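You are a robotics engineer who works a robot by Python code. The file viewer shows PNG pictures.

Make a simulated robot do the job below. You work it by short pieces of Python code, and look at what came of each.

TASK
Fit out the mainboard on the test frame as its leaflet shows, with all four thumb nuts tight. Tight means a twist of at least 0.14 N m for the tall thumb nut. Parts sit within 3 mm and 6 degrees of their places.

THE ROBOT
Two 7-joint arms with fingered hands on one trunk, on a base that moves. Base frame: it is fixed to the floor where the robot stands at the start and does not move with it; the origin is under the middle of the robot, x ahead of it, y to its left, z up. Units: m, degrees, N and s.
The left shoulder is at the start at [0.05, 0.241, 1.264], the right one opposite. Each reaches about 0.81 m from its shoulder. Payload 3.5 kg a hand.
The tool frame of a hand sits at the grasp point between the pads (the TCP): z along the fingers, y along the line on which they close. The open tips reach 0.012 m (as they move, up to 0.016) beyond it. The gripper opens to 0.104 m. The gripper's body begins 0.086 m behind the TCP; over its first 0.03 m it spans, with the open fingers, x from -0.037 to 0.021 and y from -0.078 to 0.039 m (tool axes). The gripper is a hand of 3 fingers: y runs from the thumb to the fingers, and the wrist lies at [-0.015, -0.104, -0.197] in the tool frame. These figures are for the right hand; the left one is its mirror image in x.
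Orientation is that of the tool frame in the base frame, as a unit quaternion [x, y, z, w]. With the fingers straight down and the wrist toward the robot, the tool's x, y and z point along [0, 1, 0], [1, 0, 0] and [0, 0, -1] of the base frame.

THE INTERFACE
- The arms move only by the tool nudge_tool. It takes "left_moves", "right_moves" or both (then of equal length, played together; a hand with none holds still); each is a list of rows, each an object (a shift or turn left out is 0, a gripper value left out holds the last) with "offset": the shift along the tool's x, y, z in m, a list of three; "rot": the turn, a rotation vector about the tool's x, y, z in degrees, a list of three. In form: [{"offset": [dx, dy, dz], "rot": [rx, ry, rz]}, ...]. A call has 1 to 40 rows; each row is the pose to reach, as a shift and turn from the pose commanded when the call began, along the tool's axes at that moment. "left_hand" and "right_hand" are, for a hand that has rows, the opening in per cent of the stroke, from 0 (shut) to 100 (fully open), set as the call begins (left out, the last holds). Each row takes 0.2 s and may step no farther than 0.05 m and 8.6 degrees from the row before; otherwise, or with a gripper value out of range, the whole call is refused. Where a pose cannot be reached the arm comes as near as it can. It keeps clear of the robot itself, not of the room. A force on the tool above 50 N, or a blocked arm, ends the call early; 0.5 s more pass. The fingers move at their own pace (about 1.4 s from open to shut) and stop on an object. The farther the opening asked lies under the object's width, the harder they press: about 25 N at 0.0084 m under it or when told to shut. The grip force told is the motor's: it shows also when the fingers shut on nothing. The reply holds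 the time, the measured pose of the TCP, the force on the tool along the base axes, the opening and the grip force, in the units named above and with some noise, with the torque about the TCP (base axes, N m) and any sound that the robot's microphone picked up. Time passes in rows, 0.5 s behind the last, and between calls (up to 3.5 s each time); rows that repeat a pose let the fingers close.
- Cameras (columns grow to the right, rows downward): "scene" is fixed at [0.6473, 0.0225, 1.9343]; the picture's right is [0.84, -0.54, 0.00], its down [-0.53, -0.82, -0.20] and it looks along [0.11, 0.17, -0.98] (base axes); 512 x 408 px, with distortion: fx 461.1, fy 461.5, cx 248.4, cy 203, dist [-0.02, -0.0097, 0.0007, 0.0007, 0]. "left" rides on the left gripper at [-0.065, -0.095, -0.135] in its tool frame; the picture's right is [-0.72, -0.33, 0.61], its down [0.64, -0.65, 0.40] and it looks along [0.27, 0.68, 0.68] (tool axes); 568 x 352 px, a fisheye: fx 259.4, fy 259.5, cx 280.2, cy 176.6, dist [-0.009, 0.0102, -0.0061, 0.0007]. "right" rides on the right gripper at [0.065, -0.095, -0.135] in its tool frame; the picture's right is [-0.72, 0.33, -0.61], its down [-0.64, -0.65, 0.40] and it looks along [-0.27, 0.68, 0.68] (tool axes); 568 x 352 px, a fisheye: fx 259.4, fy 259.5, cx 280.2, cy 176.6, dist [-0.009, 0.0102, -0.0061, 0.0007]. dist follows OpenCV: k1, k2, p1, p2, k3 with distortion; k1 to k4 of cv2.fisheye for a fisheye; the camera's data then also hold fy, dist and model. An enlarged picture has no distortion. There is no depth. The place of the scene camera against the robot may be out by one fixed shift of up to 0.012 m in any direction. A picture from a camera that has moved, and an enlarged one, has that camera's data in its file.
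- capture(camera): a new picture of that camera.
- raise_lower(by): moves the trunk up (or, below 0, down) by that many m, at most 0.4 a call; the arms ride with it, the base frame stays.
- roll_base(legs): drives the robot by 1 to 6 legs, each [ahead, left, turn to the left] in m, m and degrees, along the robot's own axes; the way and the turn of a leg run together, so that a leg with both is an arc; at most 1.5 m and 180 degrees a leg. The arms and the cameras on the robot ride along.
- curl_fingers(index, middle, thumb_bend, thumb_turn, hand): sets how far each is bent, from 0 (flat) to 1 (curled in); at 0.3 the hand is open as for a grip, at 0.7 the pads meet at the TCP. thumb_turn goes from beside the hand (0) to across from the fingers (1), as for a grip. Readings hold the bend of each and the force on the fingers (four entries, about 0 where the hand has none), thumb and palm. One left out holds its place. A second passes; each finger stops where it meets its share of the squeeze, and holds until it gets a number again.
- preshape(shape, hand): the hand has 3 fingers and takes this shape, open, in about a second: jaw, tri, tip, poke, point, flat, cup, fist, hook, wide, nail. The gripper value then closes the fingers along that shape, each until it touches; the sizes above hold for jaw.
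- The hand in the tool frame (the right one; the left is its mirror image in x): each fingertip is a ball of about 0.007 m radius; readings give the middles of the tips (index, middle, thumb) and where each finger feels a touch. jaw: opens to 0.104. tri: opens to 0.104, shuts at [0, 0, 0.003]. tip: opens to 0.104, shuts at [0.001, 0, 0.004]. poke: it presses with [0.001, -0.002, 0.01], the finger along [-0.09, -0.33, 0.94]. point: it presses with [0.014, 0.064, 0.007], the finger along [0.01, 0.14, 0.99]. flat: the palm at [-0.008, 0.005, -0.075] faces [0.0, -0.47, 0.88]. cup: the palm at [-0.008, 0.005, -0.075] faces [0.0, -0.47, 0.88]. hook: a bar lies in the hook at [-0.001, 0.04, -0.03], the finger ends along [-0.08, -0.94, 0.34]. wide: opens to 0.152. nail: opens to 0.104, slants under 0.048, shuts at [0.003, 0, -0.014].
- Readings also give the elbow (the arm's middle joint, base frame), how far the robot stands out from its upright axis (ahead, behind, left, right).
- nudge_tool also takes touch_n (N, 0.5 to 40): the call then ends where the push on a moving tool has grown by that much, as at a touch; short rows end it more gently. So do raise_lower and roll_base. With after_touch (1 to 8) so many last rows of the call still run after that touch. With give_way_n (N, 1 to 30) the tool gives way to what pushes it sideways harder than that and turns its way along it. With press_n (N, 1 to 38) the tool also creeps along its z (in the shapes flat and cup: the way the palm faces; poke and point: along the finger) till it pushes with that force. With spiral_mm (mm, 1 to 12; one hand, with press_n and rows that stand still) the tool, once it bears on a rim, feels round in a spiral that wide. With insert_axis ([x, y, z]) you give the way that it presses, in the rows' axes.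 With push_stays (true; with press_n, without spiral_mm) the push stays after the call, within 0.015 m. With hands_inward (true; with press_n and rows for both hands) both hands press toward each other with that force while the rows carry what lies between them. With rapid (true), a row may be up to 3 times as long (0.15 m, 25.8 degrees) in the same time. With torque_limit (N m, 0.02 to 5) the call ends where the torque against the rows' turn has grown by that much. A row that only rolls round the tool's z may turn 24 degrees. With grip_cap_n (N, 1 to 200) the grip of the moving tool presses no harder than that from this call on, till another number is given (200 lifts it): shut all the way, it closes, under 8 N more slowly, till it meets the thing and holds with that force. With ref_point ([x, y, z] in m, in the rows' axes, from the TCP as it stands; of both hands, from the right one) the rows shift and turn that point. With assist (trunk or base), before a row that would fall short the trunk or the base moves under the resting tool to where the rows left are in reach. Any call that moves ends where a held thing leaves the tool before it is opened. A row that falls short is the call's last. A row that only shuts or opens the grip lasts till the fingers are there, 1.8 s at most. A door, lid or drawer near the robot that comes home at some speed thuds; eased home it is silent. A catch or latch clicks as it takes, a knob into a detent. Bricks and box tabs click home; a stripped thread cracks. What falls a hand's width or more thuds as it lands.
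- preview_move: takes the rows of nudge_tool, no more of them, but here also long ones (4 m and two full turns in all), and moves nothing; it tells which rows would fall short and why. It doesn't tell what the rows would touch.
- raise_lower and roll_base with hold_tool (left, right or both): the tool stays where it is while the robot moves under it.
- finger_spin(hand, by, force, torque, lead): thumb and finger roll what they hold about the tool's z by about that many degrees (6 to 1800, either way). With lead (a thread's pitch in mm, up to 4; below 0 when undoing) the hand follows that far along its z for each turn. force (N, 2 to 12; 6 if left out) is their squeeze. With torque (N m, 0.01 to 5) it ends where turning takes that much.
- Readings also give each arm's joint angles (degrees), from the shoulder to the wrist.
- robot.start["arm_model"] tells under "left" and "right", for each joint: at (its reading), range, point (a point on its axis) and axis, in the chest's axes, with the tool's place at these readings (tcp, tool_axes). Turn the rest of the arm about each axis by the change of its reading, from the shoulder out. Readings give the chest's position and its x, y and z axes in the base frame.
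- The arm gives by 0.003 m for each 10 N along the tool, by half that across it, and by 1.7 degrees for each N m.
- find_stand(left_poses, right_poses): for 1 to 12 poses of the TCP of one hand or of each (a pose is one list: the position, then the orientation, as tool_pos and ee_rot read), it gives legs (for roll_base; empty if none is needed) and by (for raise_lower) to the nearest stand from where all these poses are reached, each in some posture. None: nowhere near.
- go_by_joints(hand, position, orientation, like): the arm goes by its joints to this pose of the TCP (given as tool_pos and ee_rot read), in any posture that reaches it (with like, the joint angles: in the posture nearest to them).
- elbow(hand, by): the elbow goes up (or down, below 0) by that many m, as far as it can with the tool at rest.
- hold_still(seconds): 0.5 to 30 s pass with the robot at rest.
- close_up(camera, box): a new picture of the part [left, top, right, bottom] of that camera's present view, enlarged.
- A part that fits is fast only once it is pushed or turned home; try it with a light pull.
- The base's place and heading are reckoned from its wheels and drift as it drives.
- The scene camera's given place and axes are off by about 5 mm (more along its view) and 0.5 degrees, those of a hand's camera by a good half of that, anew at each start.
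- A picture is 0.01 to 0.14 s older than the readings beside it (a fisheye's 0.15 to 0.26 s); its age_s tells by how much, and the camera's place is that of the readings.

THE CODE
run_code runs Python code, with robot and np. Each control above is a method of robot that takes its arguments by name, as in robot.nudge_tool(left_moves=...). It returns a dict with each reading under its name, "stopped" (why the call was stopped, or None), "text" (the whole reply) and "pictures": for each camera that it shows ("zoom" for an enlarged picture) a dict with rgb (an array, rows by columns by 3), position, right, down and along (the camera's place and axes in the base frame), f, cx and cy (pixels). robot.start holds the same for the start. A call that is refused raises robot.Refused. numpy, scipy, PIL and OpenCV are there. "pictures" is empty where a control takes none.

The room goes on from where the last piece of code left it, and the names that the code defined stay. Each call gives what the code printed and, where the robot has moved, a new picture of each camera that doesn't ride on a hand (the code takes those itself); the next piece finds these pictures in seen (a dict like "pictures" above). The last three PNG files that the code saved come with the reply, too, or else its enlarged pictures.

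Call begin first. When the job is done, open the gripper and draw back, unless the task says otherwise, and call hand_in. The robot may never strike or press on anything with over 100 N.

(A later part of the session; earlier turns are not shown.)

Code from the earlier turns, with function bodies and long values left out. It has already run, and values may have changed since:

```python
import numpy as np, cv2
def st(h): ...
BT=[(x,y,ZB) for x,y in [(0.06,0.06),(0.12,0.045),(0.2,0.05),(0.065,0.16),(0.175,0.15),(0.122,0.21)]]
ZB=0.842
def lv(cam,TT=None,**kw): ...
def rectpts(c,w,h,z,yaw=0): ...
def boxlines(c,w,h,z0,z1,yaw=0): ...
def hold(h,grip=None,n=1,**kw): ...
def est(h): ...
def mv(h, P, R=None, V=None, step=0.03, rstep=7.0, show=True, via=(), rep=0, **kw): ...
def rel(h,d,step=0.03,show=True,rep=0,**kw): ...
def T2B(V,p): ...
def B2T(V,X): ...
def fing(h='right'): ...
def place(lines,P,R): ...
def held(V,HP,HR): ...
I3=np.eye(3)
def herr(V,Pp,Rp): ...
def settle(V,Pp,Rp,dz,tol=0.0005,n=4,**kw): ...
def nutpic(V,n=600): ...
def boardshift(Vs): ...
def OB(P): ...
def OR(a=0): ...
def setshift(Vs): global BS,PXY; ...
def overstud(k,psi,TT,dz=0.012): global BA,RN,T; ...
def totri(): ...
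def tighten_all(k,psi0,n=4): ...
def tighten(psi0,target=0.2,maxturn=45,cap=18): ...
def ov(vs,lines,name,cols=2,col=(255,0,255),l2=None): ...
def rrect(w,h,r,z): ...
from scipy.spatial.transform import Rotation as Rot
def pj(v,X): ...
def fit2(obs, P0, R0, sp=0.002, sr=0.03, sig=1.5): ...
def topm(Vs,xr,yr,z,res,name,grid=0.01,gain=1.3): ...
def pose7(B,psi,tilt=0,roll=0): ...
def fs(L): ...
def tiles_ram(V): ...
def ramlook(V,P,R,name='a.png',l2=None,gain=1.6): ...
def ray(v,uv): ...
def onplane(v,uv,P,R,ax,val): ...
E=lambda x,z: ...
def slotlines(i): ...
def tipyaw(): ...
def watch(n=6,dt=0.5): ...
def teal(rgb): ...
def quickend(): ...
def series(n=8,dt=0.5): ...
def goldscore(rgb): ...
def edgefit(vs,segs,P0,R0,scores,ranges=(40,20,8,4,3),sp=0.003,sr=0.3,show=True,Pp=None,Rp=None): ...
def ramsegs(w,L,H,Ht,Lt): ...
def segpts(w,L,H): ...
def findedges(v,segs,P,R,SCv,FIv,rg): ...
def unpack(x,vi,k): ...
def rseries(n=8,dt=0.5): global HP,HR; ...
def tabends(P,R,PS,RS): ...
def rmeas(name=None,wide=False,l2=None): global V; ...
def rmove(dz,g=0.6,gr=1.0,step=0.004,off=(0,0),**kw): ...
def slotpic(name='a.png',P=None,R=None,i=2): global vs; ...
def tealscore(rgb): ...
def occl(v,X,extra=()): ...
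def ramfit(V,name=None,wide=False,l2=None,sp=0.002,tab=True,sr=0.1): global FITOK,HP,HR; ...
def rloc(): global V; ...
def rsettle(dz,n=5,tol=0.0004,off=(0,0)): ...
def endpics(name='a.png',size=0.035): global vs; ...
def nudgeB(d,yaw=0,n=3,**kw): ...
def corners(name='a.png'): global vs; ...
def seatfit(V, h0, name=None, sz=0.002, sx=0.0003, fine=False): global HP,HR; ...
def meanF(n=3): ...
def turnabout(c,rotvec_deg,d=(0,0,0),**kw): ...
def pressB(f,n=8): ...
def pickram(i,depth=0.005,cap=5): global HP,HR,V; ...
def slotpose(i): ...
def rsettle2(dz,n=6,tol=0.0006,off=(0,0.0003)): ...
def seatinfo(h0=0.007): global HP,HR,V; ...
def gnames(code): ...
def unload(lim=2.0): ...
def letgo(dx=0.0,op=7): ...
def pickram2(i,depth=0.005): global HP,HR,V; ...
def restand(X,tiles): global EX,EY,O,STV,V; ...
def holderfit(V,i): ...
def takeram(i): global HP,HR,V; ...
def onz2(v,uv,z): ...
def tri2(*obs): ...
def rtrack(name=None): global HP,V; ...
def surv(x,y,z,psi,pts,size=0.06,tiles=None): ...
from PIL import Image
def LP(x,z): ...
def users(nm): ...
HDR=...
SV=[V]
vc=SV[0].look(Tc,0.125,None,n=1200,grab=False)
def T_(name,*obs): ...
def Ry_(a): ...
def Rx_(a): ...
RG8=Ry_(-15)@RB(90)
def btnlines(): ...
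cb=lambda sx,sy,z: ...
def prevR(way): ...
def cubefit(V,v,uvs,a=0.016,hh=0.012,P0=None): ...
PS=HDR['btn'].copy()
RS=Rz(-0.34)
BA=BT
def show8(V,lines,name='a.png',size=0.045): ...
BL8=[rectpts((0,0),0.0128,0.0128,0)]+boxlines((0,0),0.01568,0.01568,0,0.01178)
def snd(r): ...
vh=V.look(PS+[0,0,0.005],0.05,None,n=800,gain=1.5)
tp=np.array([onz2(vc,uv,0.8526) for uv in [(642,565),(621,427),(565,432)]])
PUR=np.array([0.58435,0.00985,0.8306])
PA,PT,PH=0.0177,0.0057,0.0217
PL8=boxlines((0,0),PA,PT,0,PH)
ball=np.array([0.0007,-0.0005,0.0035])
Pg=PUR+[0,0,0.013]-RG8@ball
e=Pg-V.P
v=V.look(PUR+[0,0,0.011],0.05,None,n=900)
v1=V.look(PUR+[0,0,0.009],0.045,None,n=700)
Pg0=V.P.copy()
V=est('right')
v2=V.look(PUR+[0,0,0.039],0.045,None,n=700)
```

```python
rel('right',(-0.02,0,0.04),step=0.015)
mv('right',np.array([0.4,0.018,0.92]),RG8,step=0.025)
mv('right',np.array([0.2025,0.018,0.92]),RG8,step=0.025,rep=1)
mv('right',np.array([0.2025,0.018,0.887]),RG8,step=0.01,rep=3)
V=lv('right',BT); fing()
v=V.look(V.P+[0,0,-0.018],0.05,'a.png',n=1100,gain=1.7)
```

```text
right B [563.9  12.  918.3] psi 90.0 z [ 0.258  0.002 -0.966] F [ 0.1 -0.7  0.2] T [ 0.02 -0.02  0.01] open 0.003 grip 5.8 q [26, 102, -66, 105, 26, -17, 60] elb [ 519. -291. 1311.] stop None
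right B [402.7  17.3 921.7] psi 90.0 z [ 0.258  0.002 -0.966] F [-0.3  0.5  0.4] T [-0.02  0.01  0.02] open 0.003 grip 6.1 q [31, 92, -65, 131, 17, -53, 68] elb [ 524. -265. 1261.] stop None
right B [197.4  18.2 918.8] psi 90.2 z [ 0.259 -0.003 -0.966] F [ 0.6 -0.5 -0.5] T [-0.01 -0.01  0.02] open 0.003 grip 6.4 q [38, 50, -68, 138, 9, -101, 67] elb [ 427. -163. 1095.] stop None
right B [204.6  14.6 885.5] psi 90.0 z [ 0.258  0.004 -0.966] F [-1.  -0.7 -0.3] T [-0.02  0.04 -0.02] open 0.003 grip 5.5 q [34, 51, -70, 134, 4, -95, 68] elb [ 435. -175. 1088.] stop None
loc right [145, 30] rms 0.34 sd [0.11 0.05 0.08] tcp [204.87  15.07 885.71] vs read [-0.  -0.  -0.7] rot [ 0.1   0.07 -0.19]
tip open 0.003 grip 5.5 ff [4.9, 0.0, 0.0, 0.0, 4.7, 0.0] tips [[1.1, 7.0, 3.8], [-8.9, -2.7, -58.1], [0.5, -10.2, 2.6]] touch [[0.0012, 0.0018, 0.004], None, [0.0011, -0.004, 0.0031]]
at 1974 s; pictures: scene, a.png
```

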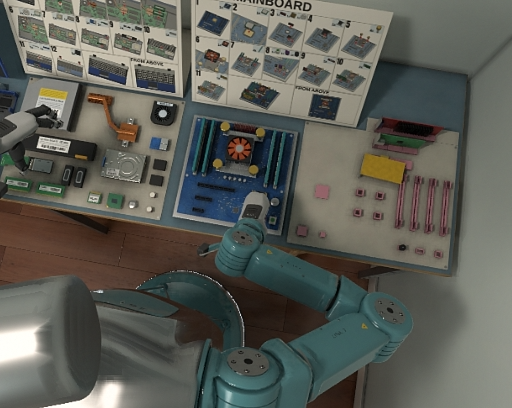

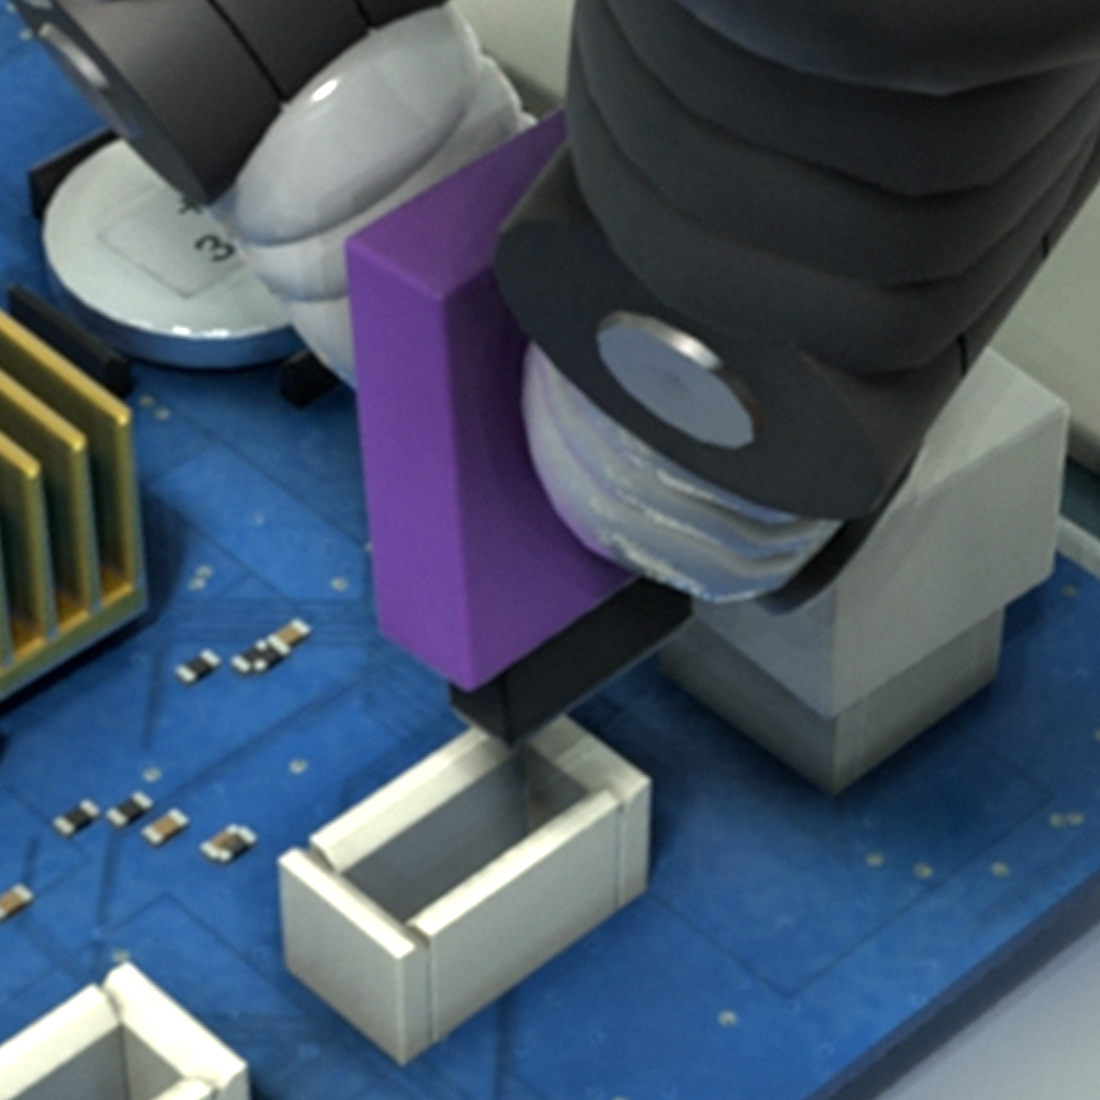

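```python
def slide(V,v,Pp,Rp,ygrip,zt=0.0033,xt=0.0007):
    # slide along the line of sight until the mid plane (model y=0) holds the grip point
    G_=T2B(V,np.array([xt,ygrip,zt])); c_=np.array(v['position']); n_=Rp[:,1]
    s_=((G_-c_)@n_)/((Pp-c_)@n_)
    return c_+s_*(Pp-c_), s_
TL=0.005
def purfit(V,v,uvs,P0,R0=I3):
    a,t,hh=PA/2,PT/2,PH
    A_=lambda *x_:np.array(x_)
    mdl={'tBL':A_(-a,t,hh),'tFL':A_(-a,-t,hh),'bBL':A_(-a,t,0),'bFL':A_(-a,-t,0),
         'tB':np.array([A_(-a,t,hh),A_(a,t,hh)]),'bF':np.array([A_(-a,-t,0),A_(a,-t,0)]),
         'kBL':A_(-0.0059,0.00195,-TL),'kFL':A_(-0.0059,-0.00195,-TL),'kFR':A_(0.0059,-0.00195,-TL)}
    Pp,Rp=fit2([(v,uv,mdl[k]) for k,uv in uvs.items()],P0,R0,sp=0.01,sr=0.2)
    P2_,s_=slide(V,v,Pp,Rp,-0.00095)
    print('scale',round(s_,4),'P-PS',np.round((P2_-PS)*1000,2),'rot',np.round(np.degrees(Rot.from_matrix(Rp@RS.T).as_rotvec()),2),'tab',np.round((P2_+Rp@[0,0,-TL]-PS)*1000,2),'rel tcp',np.round((P2_-V.P)*1000,2))
    return P2_,Rp,s_
PS=HDR['pur'].copy()
uvs={'tBL':(346,243),'tFL':(442,298),'bBL':(379,632),'bFL':(469,691),'tB':(562,110),'bF':(637,577),'kBL':(451,707),'kFL':(511,746),'kFR':(691,617)}
for TL in [0.005,0.0055,0.006]:
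    Pb,Rb,s_=purfit(V,v,uvs,V.P+[0,0,-0.0177])
```

```text
res [-0.8 -1.8 -1.4 -3.4  2.3  8.4  1.2  5.8 -2.8 -4.7 -1.8 -5.9 -1.8 -6.6 -1.9 -2.9] 
 dP(model) mm [-0.15 -1.23 -0.87] +- [0.34 0.37 0.5 ] dR [-4.84  1.28  1.08] +- [0.27 0.17 0.28]
scale 0.9909 P-PS [ 1.47 -5.31 18.85] rot [-4.83  1.29  1.42] tab [ 1.36 -5.73 13.87] rel tcp [ -1.03  -2.13 -17.36]
res [-0.4 -1.6 -0.9 -1.2  2.2  4.2  1.   3.2 -1.4 -1.5 -1.1 -3.2 -1.4 -2.9 -0.9 -1. ] 
 dP(model) mm [-0.22 -1.34 -0.44] +- [0.35 0.38 0.5 ] dR [-4.05  0.62  0.88] +- [0.26 0.17 0.28]
scale 0.994 P-PS [ 1.7  -5.11 18.86] rot [-4.05  0.63  1.22] tab [ 1.64 -5.5  13.37] rel tcp [ -0.8   -1.93 -17.35]
res [-0.1 -1.4 -0.5  1.   2.1  0.1  0.8  0.8 -0.   1.6 -0.6 -0.7 -1.   0.7  0.1  0.7] 
 dP(model) mm [-0.33 -1.49  0.03] +- [0.35 0.38 0.51] dR [-3.26 -0.03  0.69] +- [0.26 0.17 0.28]
scale 0.9975 P-PS [ 1.93 -4.91 18.86] rot [-3.26 -0.02  1.03] tab [ 1.93 -5.25 12.87] rel tcp [ -0.57  -1.73 -17.34]
at 1974 s; pictures: none, as the robot has not moved
```

```python
TL=0.006
HP=B2T(V,Pb); HR=V.Rt.T@Rb
PL8=boxlines((0,0),PA,PT,0,PH)+boxlines((0,0),0.0118,0.0039,-TL,0)
V=settle(V,PS,RS,0.016,tol=0.001,n=2)
V=settle(V,PS,RS,0.009,tol=0.0005,n=4)
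fing()
def show8(V,lines,hdr,name='a.png',size=0.045,dz=0.0):
    Pp,Rp=held(V,HP,HR)
    v=V.look(Pp+[0,0,dz],size,'b.png',n=1100,gain=1.7)
    ov([v],place(lines,Pp,Rp),name,cols=1,l2=[rectpts(PS[:2],hdr[0],hdr[1],PS[2],-0.34),rectpts(PS[:2],hdr[0],hdr[1],ZB,-0.34)]); return v
v=show8(V,PL8,(0.0168,0.0088),dz=0.002)
```

```text
held err [ 0.9   0.98 16.89] rot [-0.29 -0.15 -0.22] F [-0.3  0.2  0.5] None True
held err [ 0.15 -0.45  9.85] rot [ 0.24  0.08 -0.2 ] F [0.  0.6 0.2] None True
tip open 0.003 grip 6.4 ff [4.8, 0.1, 0.1, 0.1, 4.8, 0.1] tips [[1.1, 7.0, 3.8], [-8.9, -2.7, -58.1], [0.5, -10.2, 2.6]] touch [[0.0015, 0.0018, 0.0039], None, [0.0011, -0.004, 0.0026]]
at 1976 s; pictures: scene, b.png, a.png
```

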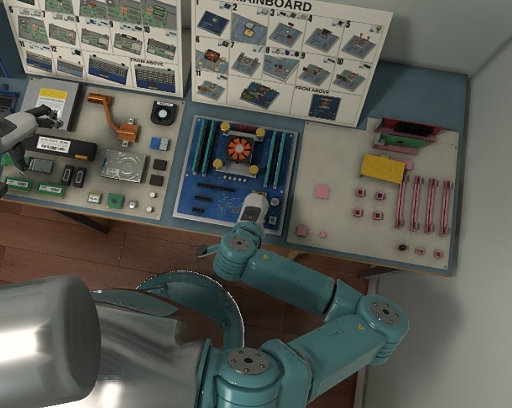

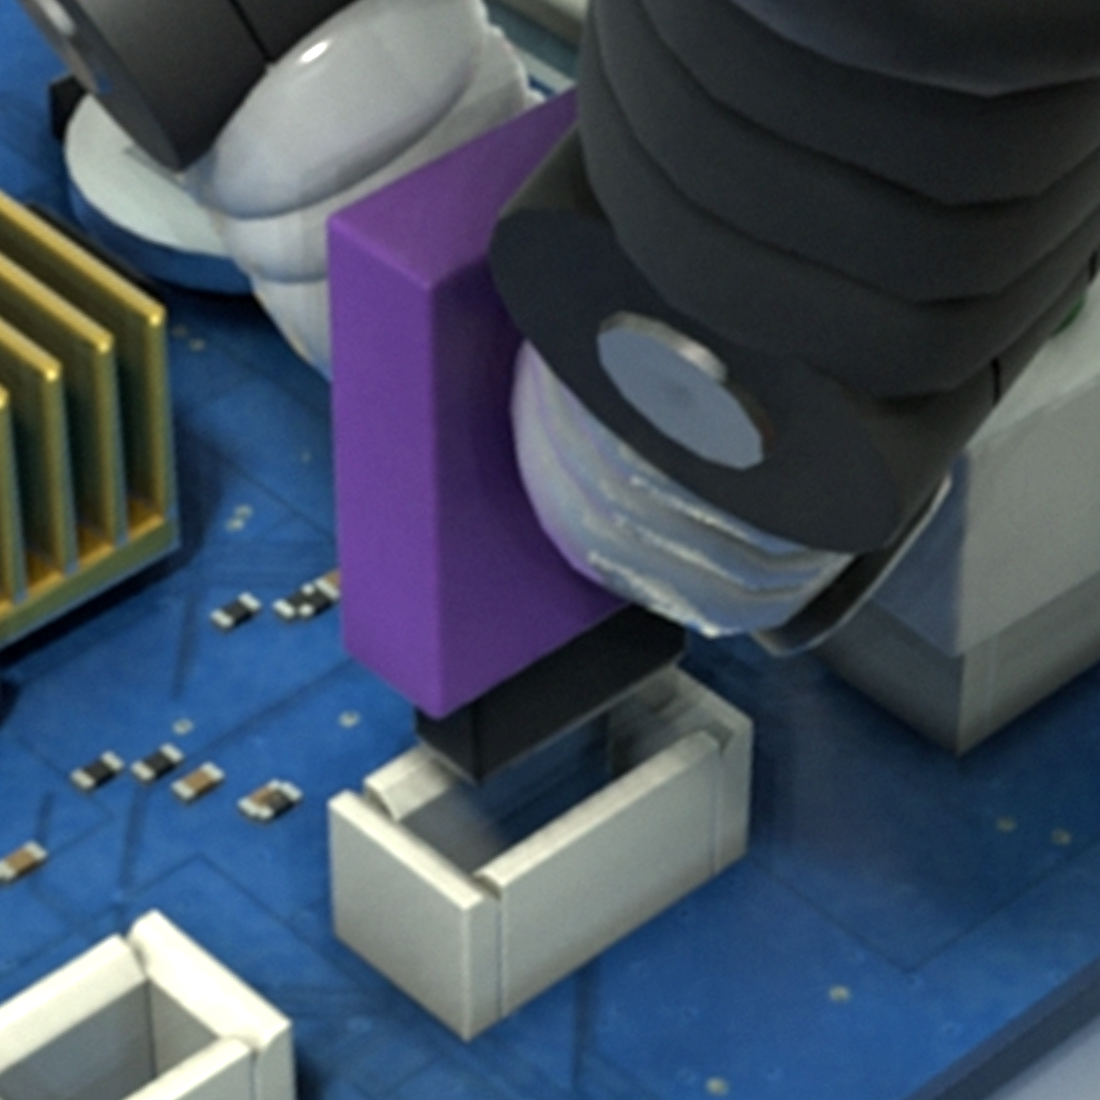

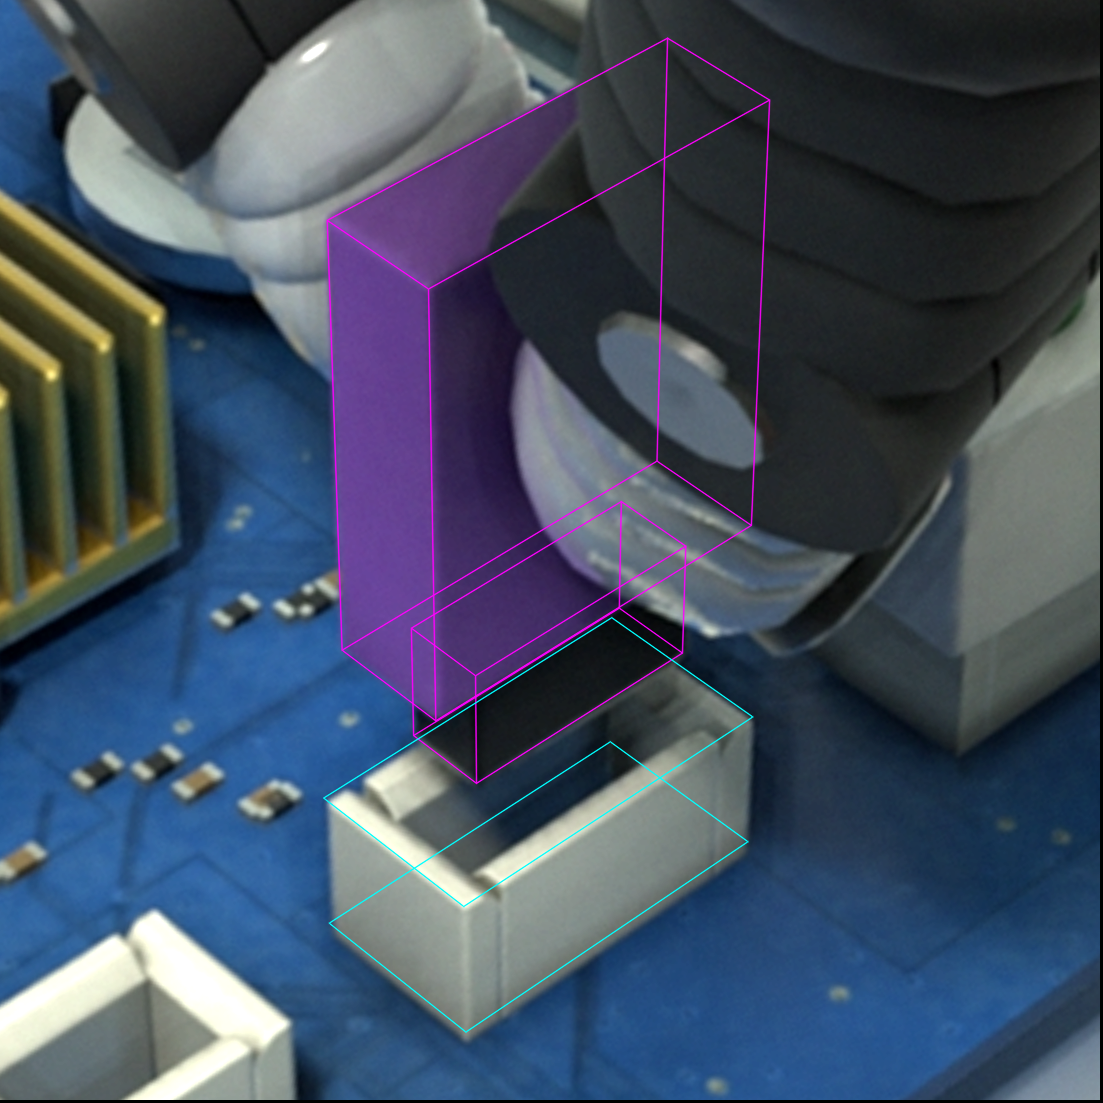

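```python
rel('right',(0,0.0001,-0.008),step=0.001,touch_n=2.0)
V=lv('right',BA); herr(V,PS,RS)
pressB(3,6)
V=lv('right',BA); herr(V,PS,RS); print(meanF()); fing()
v=show8(V,PL8,(0.0168,0.0088),dz=0.002)
```

```text
right B [202.1  19.5 873. ] psi 88.9 z [ 0.257  0.059 -0.965] F [ 0.6 -0.2  0.9] T [-0.01 -0.03  0.  ] open 0.003 grip 6.4 q [33, 50, -73, 132, -3, -93, 72] elb [ 429. -179. 1083.] stop stopped in row 8 (right hand): the force on the tool changed by as much as was asked; the commanded pose now lies on the row's line, as far along as the tool got
loc right [130, 24] rms 0.39 sd [0.1  0.05 0.07] tcp [203.2   19.44 871.93] vs read [ 0.3  0.1 -1.1] rot [ 0.07  0.29 -0.14]
held err [0.19 0.54 5.02] rot [ 0.27  0.11 -0.18] F [ 0.6 -0.2  0.9] stopped in row 8 (right hand): the force on the tool changed by as much as was asked; the commanded pose now lies on the row's line, as far along as the tool got True
loc right [121, 23] rms 0.55 sd [0.1  0.05 0.08] tcp [203.65  19.92 871.52] vs read [ 0.2 -1.  -1. ] rot [-0.01  0.12 -0.1 ]
held err [0.66 1.03 4.6 ] rot [ 0.3   0.06 -0.21] F [-0.1  0.1  3. ] None True
[-0.1229 -0.2066  2.83  ]
tip open 0.003 grip 6.2 ff [5.2, 0.0, 0.1, 0.0, 5.5, 0.1] tips [[1.1, 7.0, 3.8], [-8.9, -2.7, -58.1], [0.5, -10.2, 2.6]] touch [[0.0008, 0.0026, 0.0045], None, [-0.0001, -0.0045, 0.0035]]
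at 1981 s; pictures: scene, b.png, a.png
```

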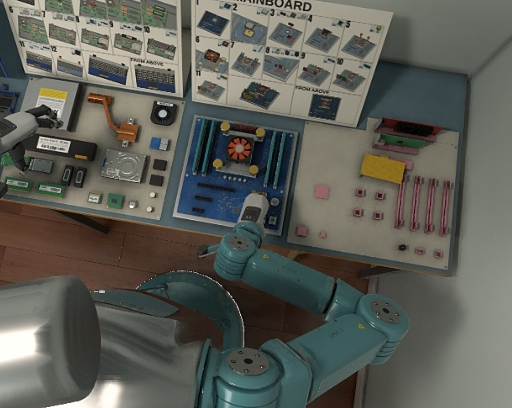

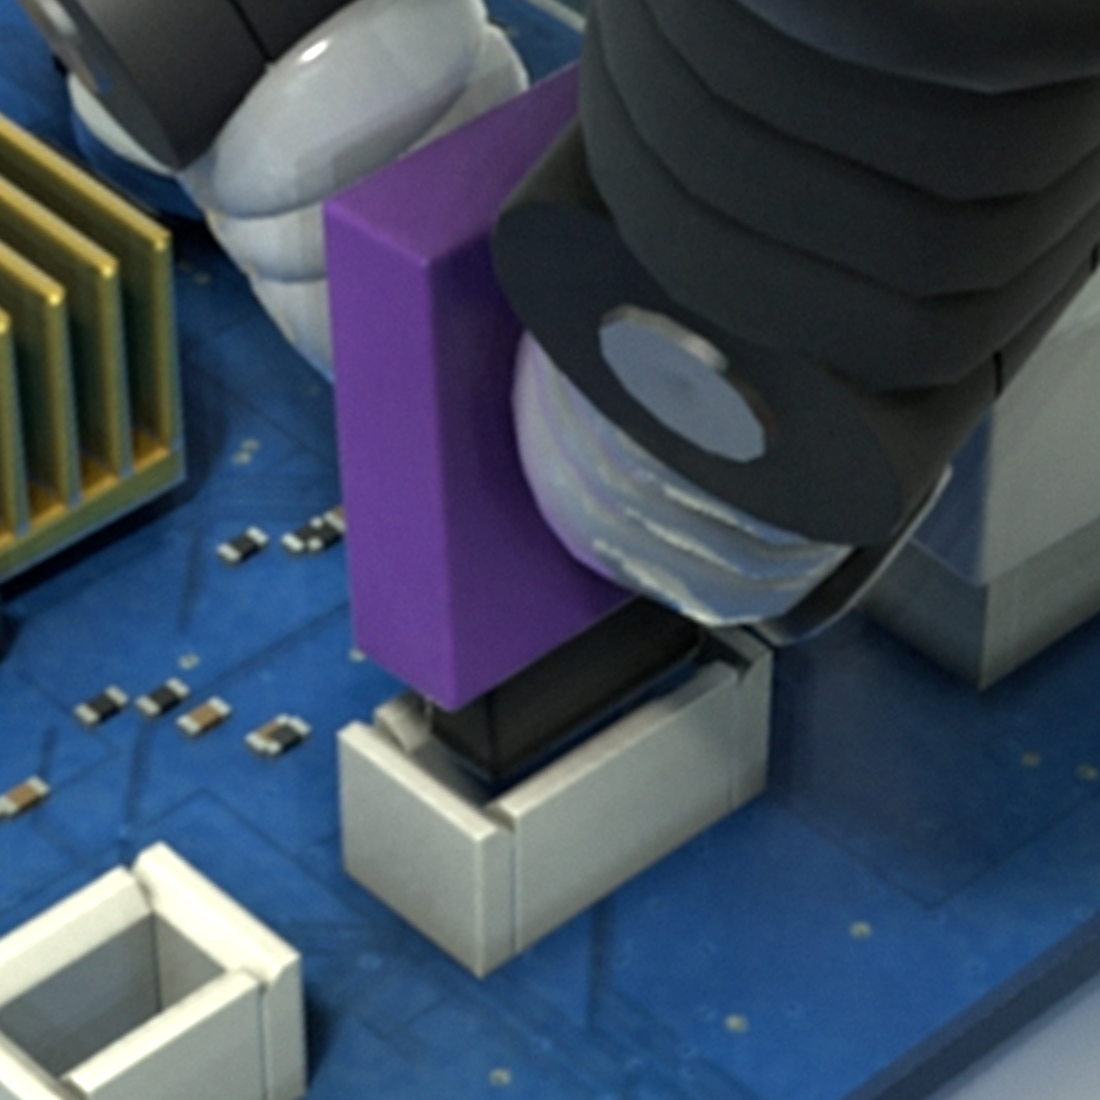

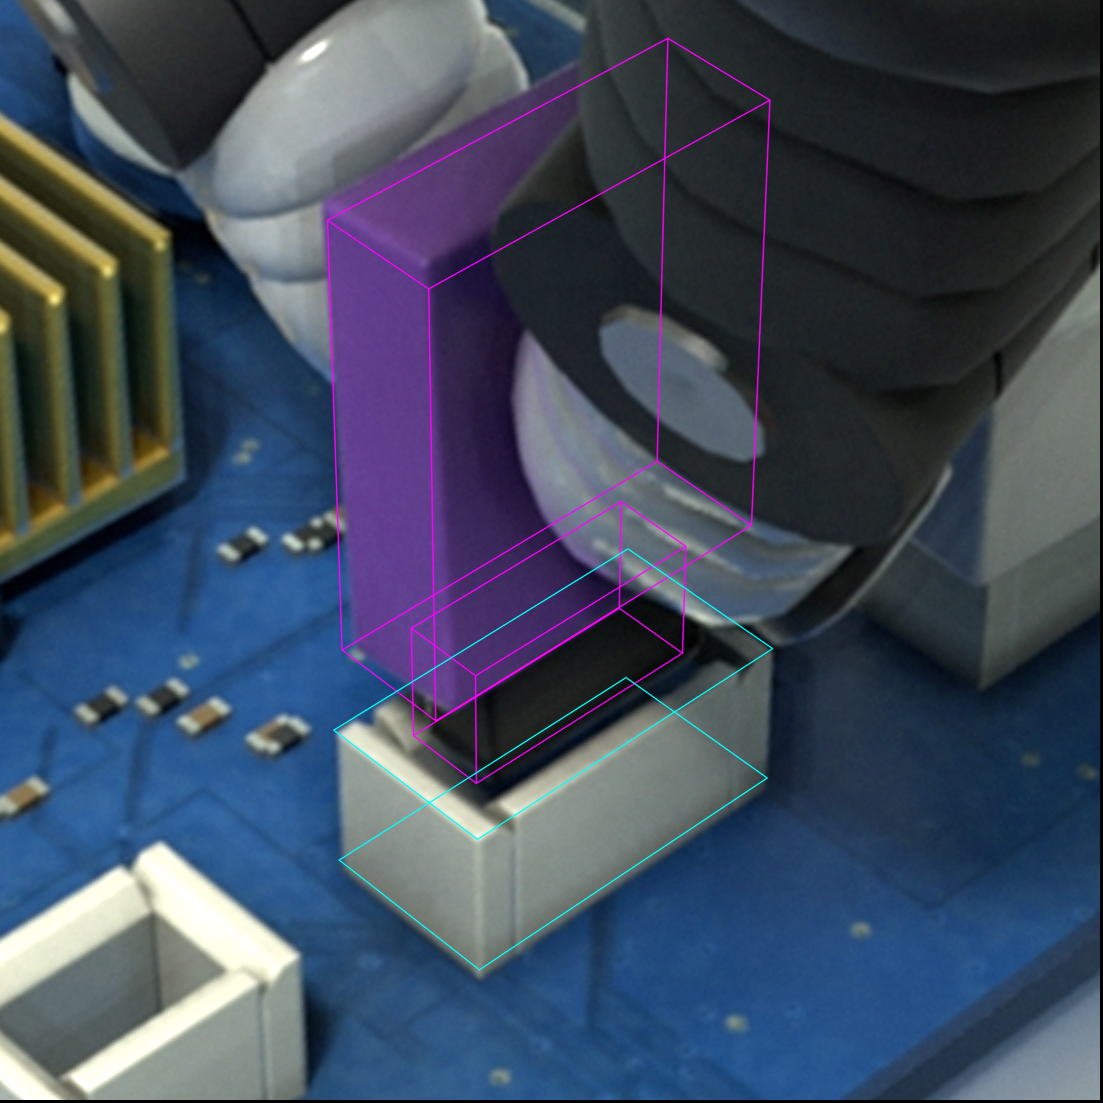

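```python
Pb0,Rb0=held(V,HP,HR)
uvs={'tBL':(324,205),'tFL':(427,264),'bBL':(356,648),'bFL':(454,711),'tB':(578,62),'bF':(636,597),'kFL':(494,783),'kFR':(701,650)}
Pb,Rb,s_=purfit(V,v,uvs,Pb0,Rb0)
```

```text
res [-0.3 -2.  -0.1 -0.3  0.2  1.3 -1.7  2.5 -1.9  0.5  2.5 -1.6 -1.1 -1.3] 
 dP(model) mm [-0.03 -0.85  0.86] +- [0.32 0.35 0.43] dR [-3.06  0.2   1.02] +- [0.26 0.16 0.27]
scale 1.0013 P-PS [0.75 0.3  5.29] rot [-2.75  0.28  0.81] tab [ 0.73  0.02 -0.7 ] rel tcp [ -0.53  -1.36 -16.73]
at 1981 s; pictures: none, as the robot has not moved
```

```python
nudgeB([-0.0009,-0.001,0])
pressB(4,6)
V=lv('right',BA); herr(V,PS,RS); print(meanF()); fing()
v=show8(V,PL8,(0.0168,0.0088),dz=0.002)
```

```text
loc right [127, 25] rms 0.40 sd [0.1  0.05 0.08] tcp [202.08  19.55 870.66] vs read [ 0.1  0.4 -1.2] rot [ 0.01  0.19 -0.07]
held err [-0.93  0.69  3.74] rot [ 0.4   0.13 -0.18] F [0.5 0.5 4. ] None True
[ 0.1819 -0.3483  3.94  ]
tip open 0.0026 grip 5.7 ff [5.4, 0.0, 0.1, 0.0, 5.5, 0.0] tips [[1.1, 5.4, 4.3], [-8.6, -2.2, -59.7], [0.2, -10.0, 2.7]] touch [[0.0019, 0.0017, 0.0041], None, [0.0002, -0.0042, 0.0027]]
at 1984 s; pictures: scene, b.png, a.png
```

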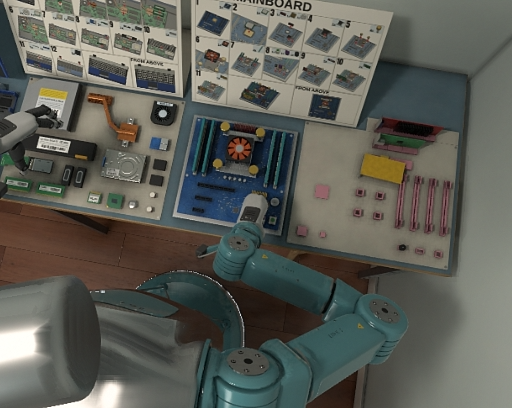

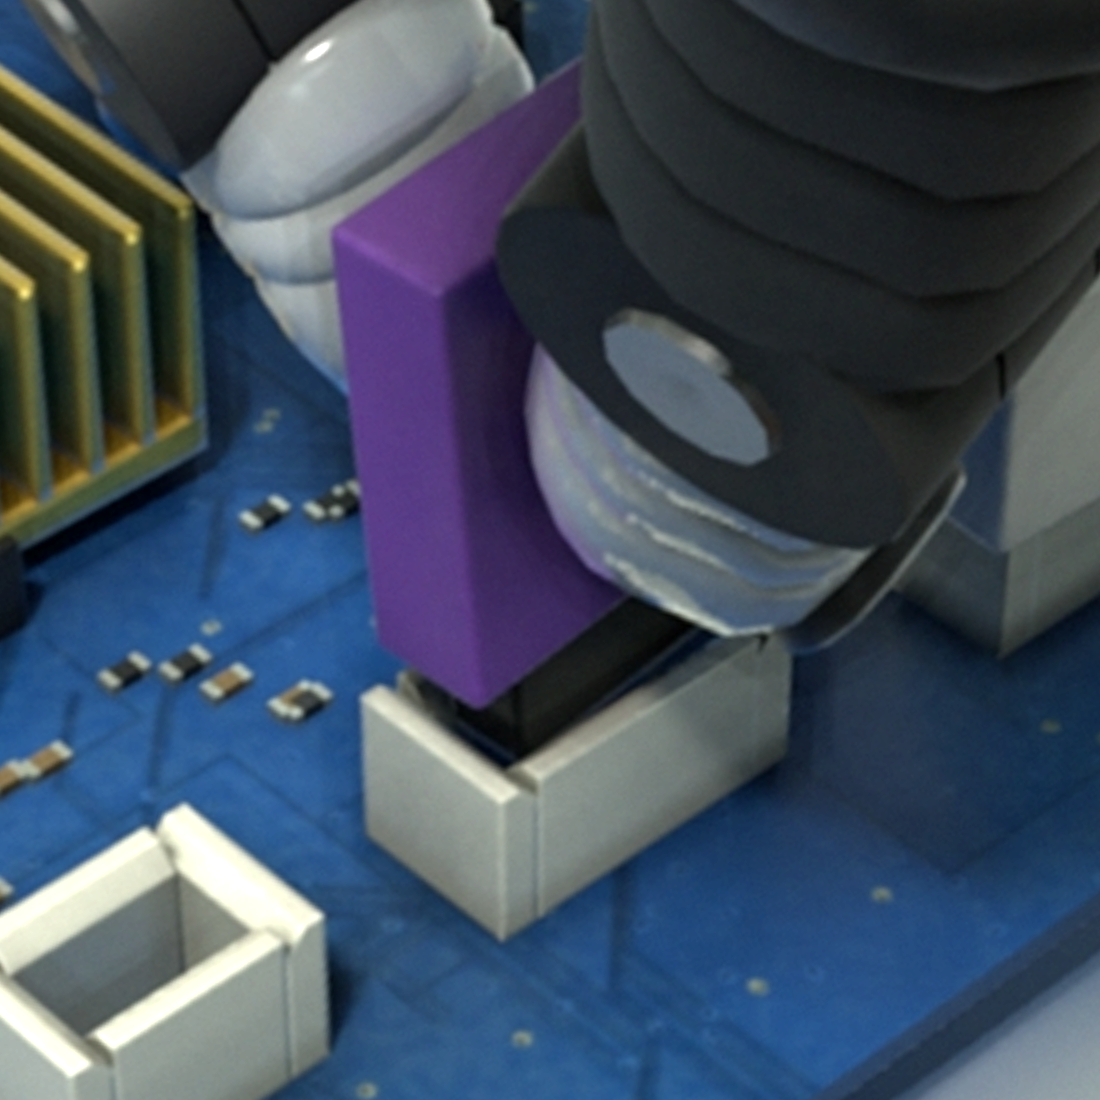

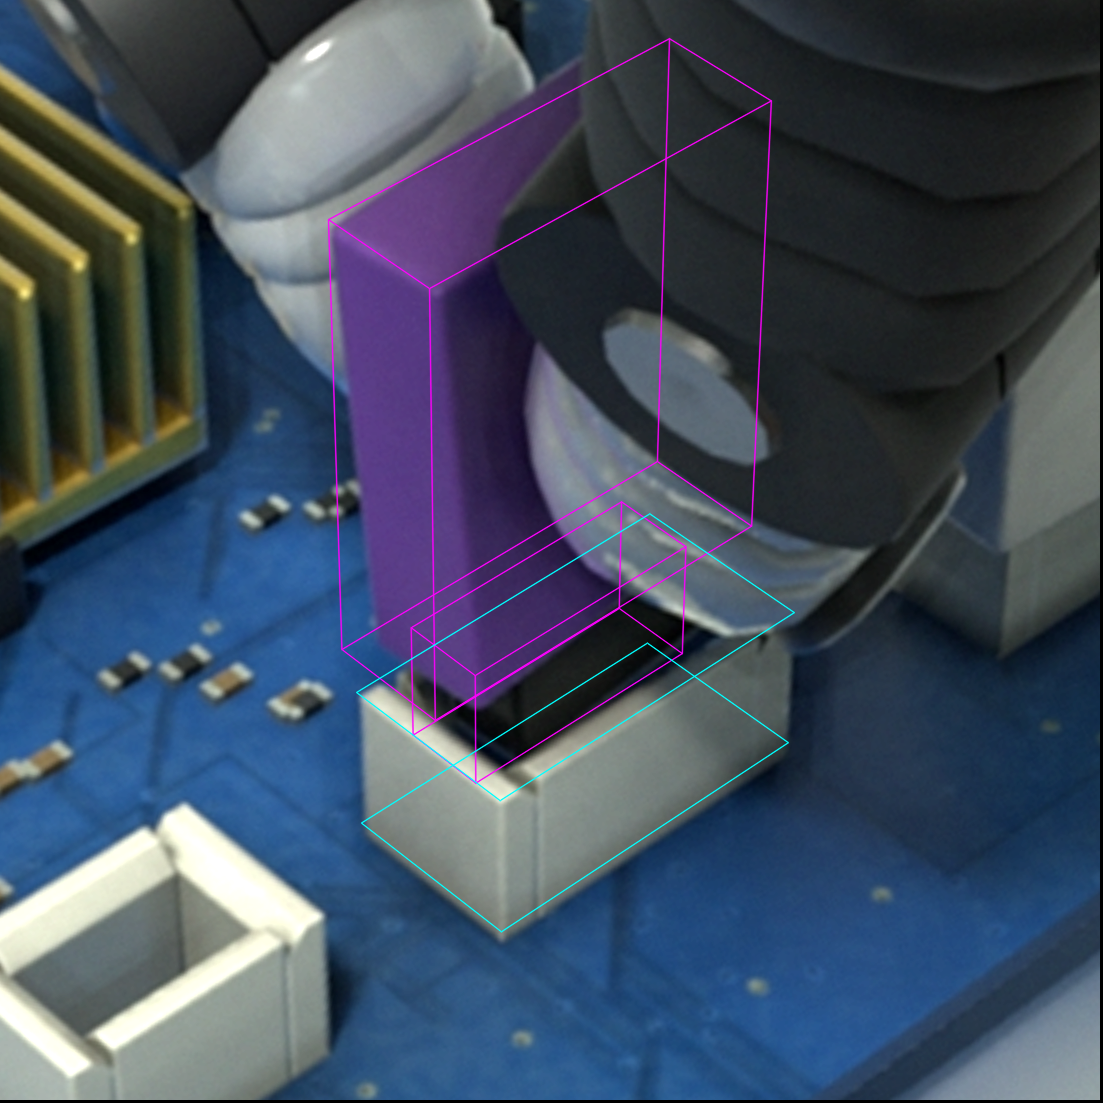

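```python
Pb0,Rb0=held(V,HP,HR)
uvs={'tBL':(333,237),'tFL':(440,296),'bBL':(381,647),'bFL':(481,709),'tB':(582,57),'bF':(625,597)}
Pb,Rb,s_=purfit(V,v,uvs,Pb0,Rb0)
```

```text
res [-1.4 -1.2  0.5  0.4  0.   0.2  1.   0.7 -1.2  1.5] 
 dP(model) mm [ 2.25  0.68 -0.43] +- [0.49 0.58 0.71] dR [-1.22 -4.25  4.5 ] +- [0.35 0.29 0.38]
scale 0.9908 P-PS [0.4  0.4  4.45] rot [-0.84 -4.12  4.31] tab [ 0.84  0.33 -1.53] rel tcp [  0.69  -0.9  -16.71]
at 1984 s; pictures: none, as the robot has not moved
```

```python
HP=B2T(V,Pb); HR=V.Rt.T@Rb
nudgeB([0.0009,-0.0004,0.0007],yaw=-3.5)
pressB(3.5,6)
V=lv('right',BA); herr(V,PS,RS); print(meanF()); fing()
v=show8(V,PL8,(0.0168,0.0088),dz=0.002)
```

```text
loc right [123, 23] rms 0.56 sd [0.11 0.05 0.07] tcp [202.4   18.19 870.44] vs read [-0.8 -0.2 -0.6] rot [ 0.11  0.14 -0.19]
held err [ 0.59 -1.1   4.24] rot [-1.3  -3.82  0.86] F [-0.5  0.1  3.7] None True
[-0.0359  0.2919  3.19  ]
tip open 0.0027 grip 6.1 ff [5.5, 0.0, 0.0, 0.1, 5.1, 0.0] tips [[1.1, 5.4, 4.3], [-8.6, -2.2, -59.7], [0.6, -9.5, 2.5]] touch [[0.0014, 0.0016, 0.0036], None, [0.0008, -0.0043, 0.003]]
at 1988 s; pictures: scene, b.png, a.png
```

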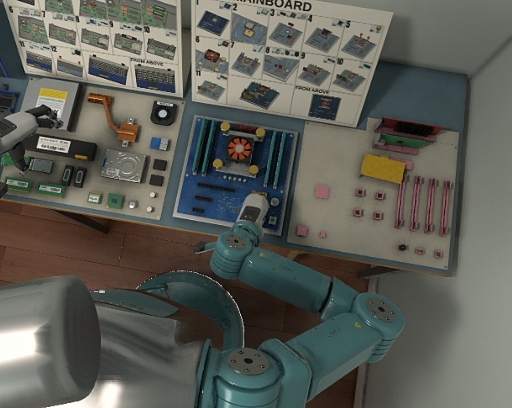

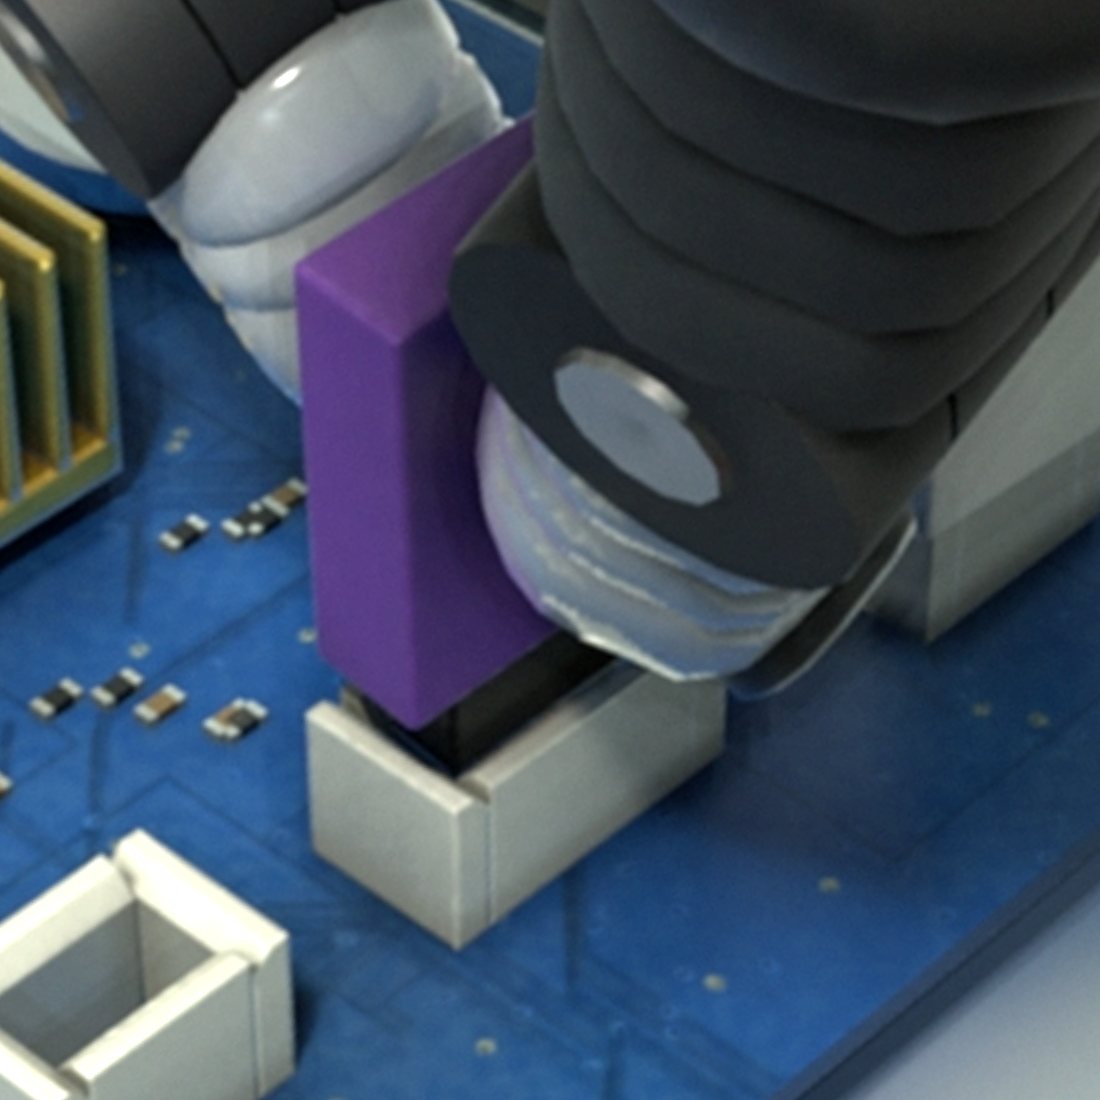

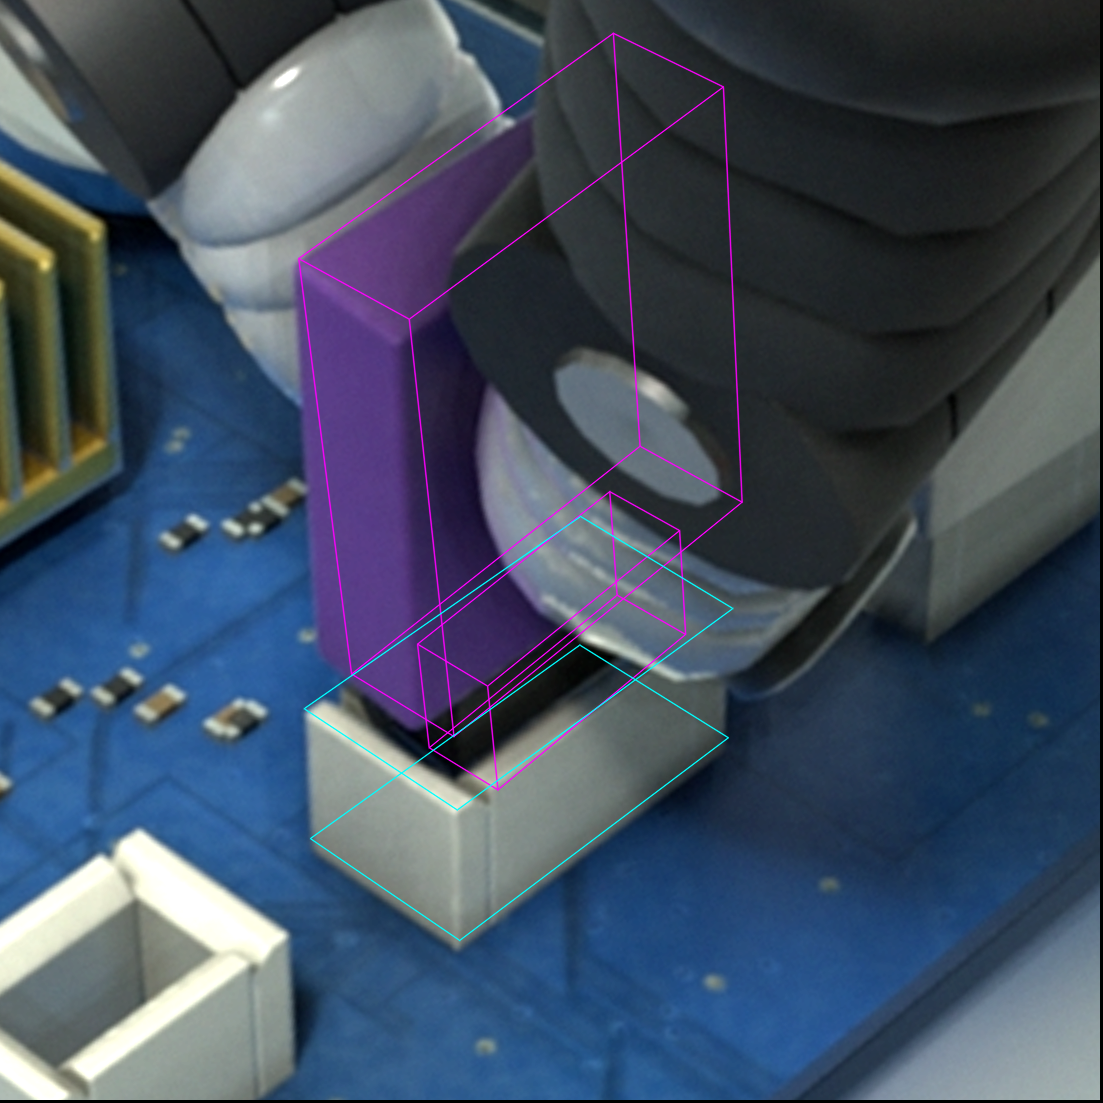

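```python
Pb0,Rb0=held(V,HP,HR)
uvs={'tBL':(295,268),'tFL':(399,342),'bBL':(321,658),'bFL':(416,731),'tB':(532,115),'bF':(562,630)}
Pb,Rb,s_=purfit(V,v,uvs,Pb0,I3)
```

```text
res [ 0.3 -0.7 -0.5  0.1  0.5 -0.   0.4  1.5 -0.5  1.6] 
 dP(model) mm [ 0.12  1.44 -0.79] +- [0.55 0.59 0.75] dR [ 3.42 -4.26 -3.2 ] +- [0.33 0.28 0.37]
scale 0.9968 P-PS [0.38 0.03 3.85] rot [ 3.4  -4.27 -2.86] tab [ 0.83  0.37 -2.12] rel tcp [  0.34   0.09 -17.09]
at 1988 s; pictures: none, as the robot has not moved
```

```python
HP=B2T(V,Pb); HR=V.Rt.T@Rb
nudgeB([0.0012,0.0007,0.0],yaw=1.5)
hold('right',0,3,grip_cap_n=12)
r=pressB(7,7)
V=lv('right',BA); herr(V,PS,RS); print(meanF()); fing()
v=show8(V,PL8,(0.0168,0.0088),dz=0.002)
```

```text
loc right [125, 23] rms 0.45 sd [0.1  0.05 0.08] tcp [202.72  20.51 870.06] vs read [-0.5 -0.1 -0.5] rot [ 0.02  0.05 -0.13]
held err [0.73 2.38 3.47] rot [ 3.54 -4.34 -1.5 ] F [1.1 1.6 6.7] None True
[0.2325 0.2794 6.52  ]
tip open 0.0019 grip 12.4 ff [11.2, 0.0, 0.0, 0.1, 11.4, 0.0] tips [[4.2, 6.0, 4.7], [-8.6, -2.2, -59.7], [0.5, -9.3, 1.6]] touch [[0.0033, 0.0023, 0.0042], None, [0.0023, -0.0043, 0.003]]
at 1992 s; pictures: scene, b.png, a.png
```

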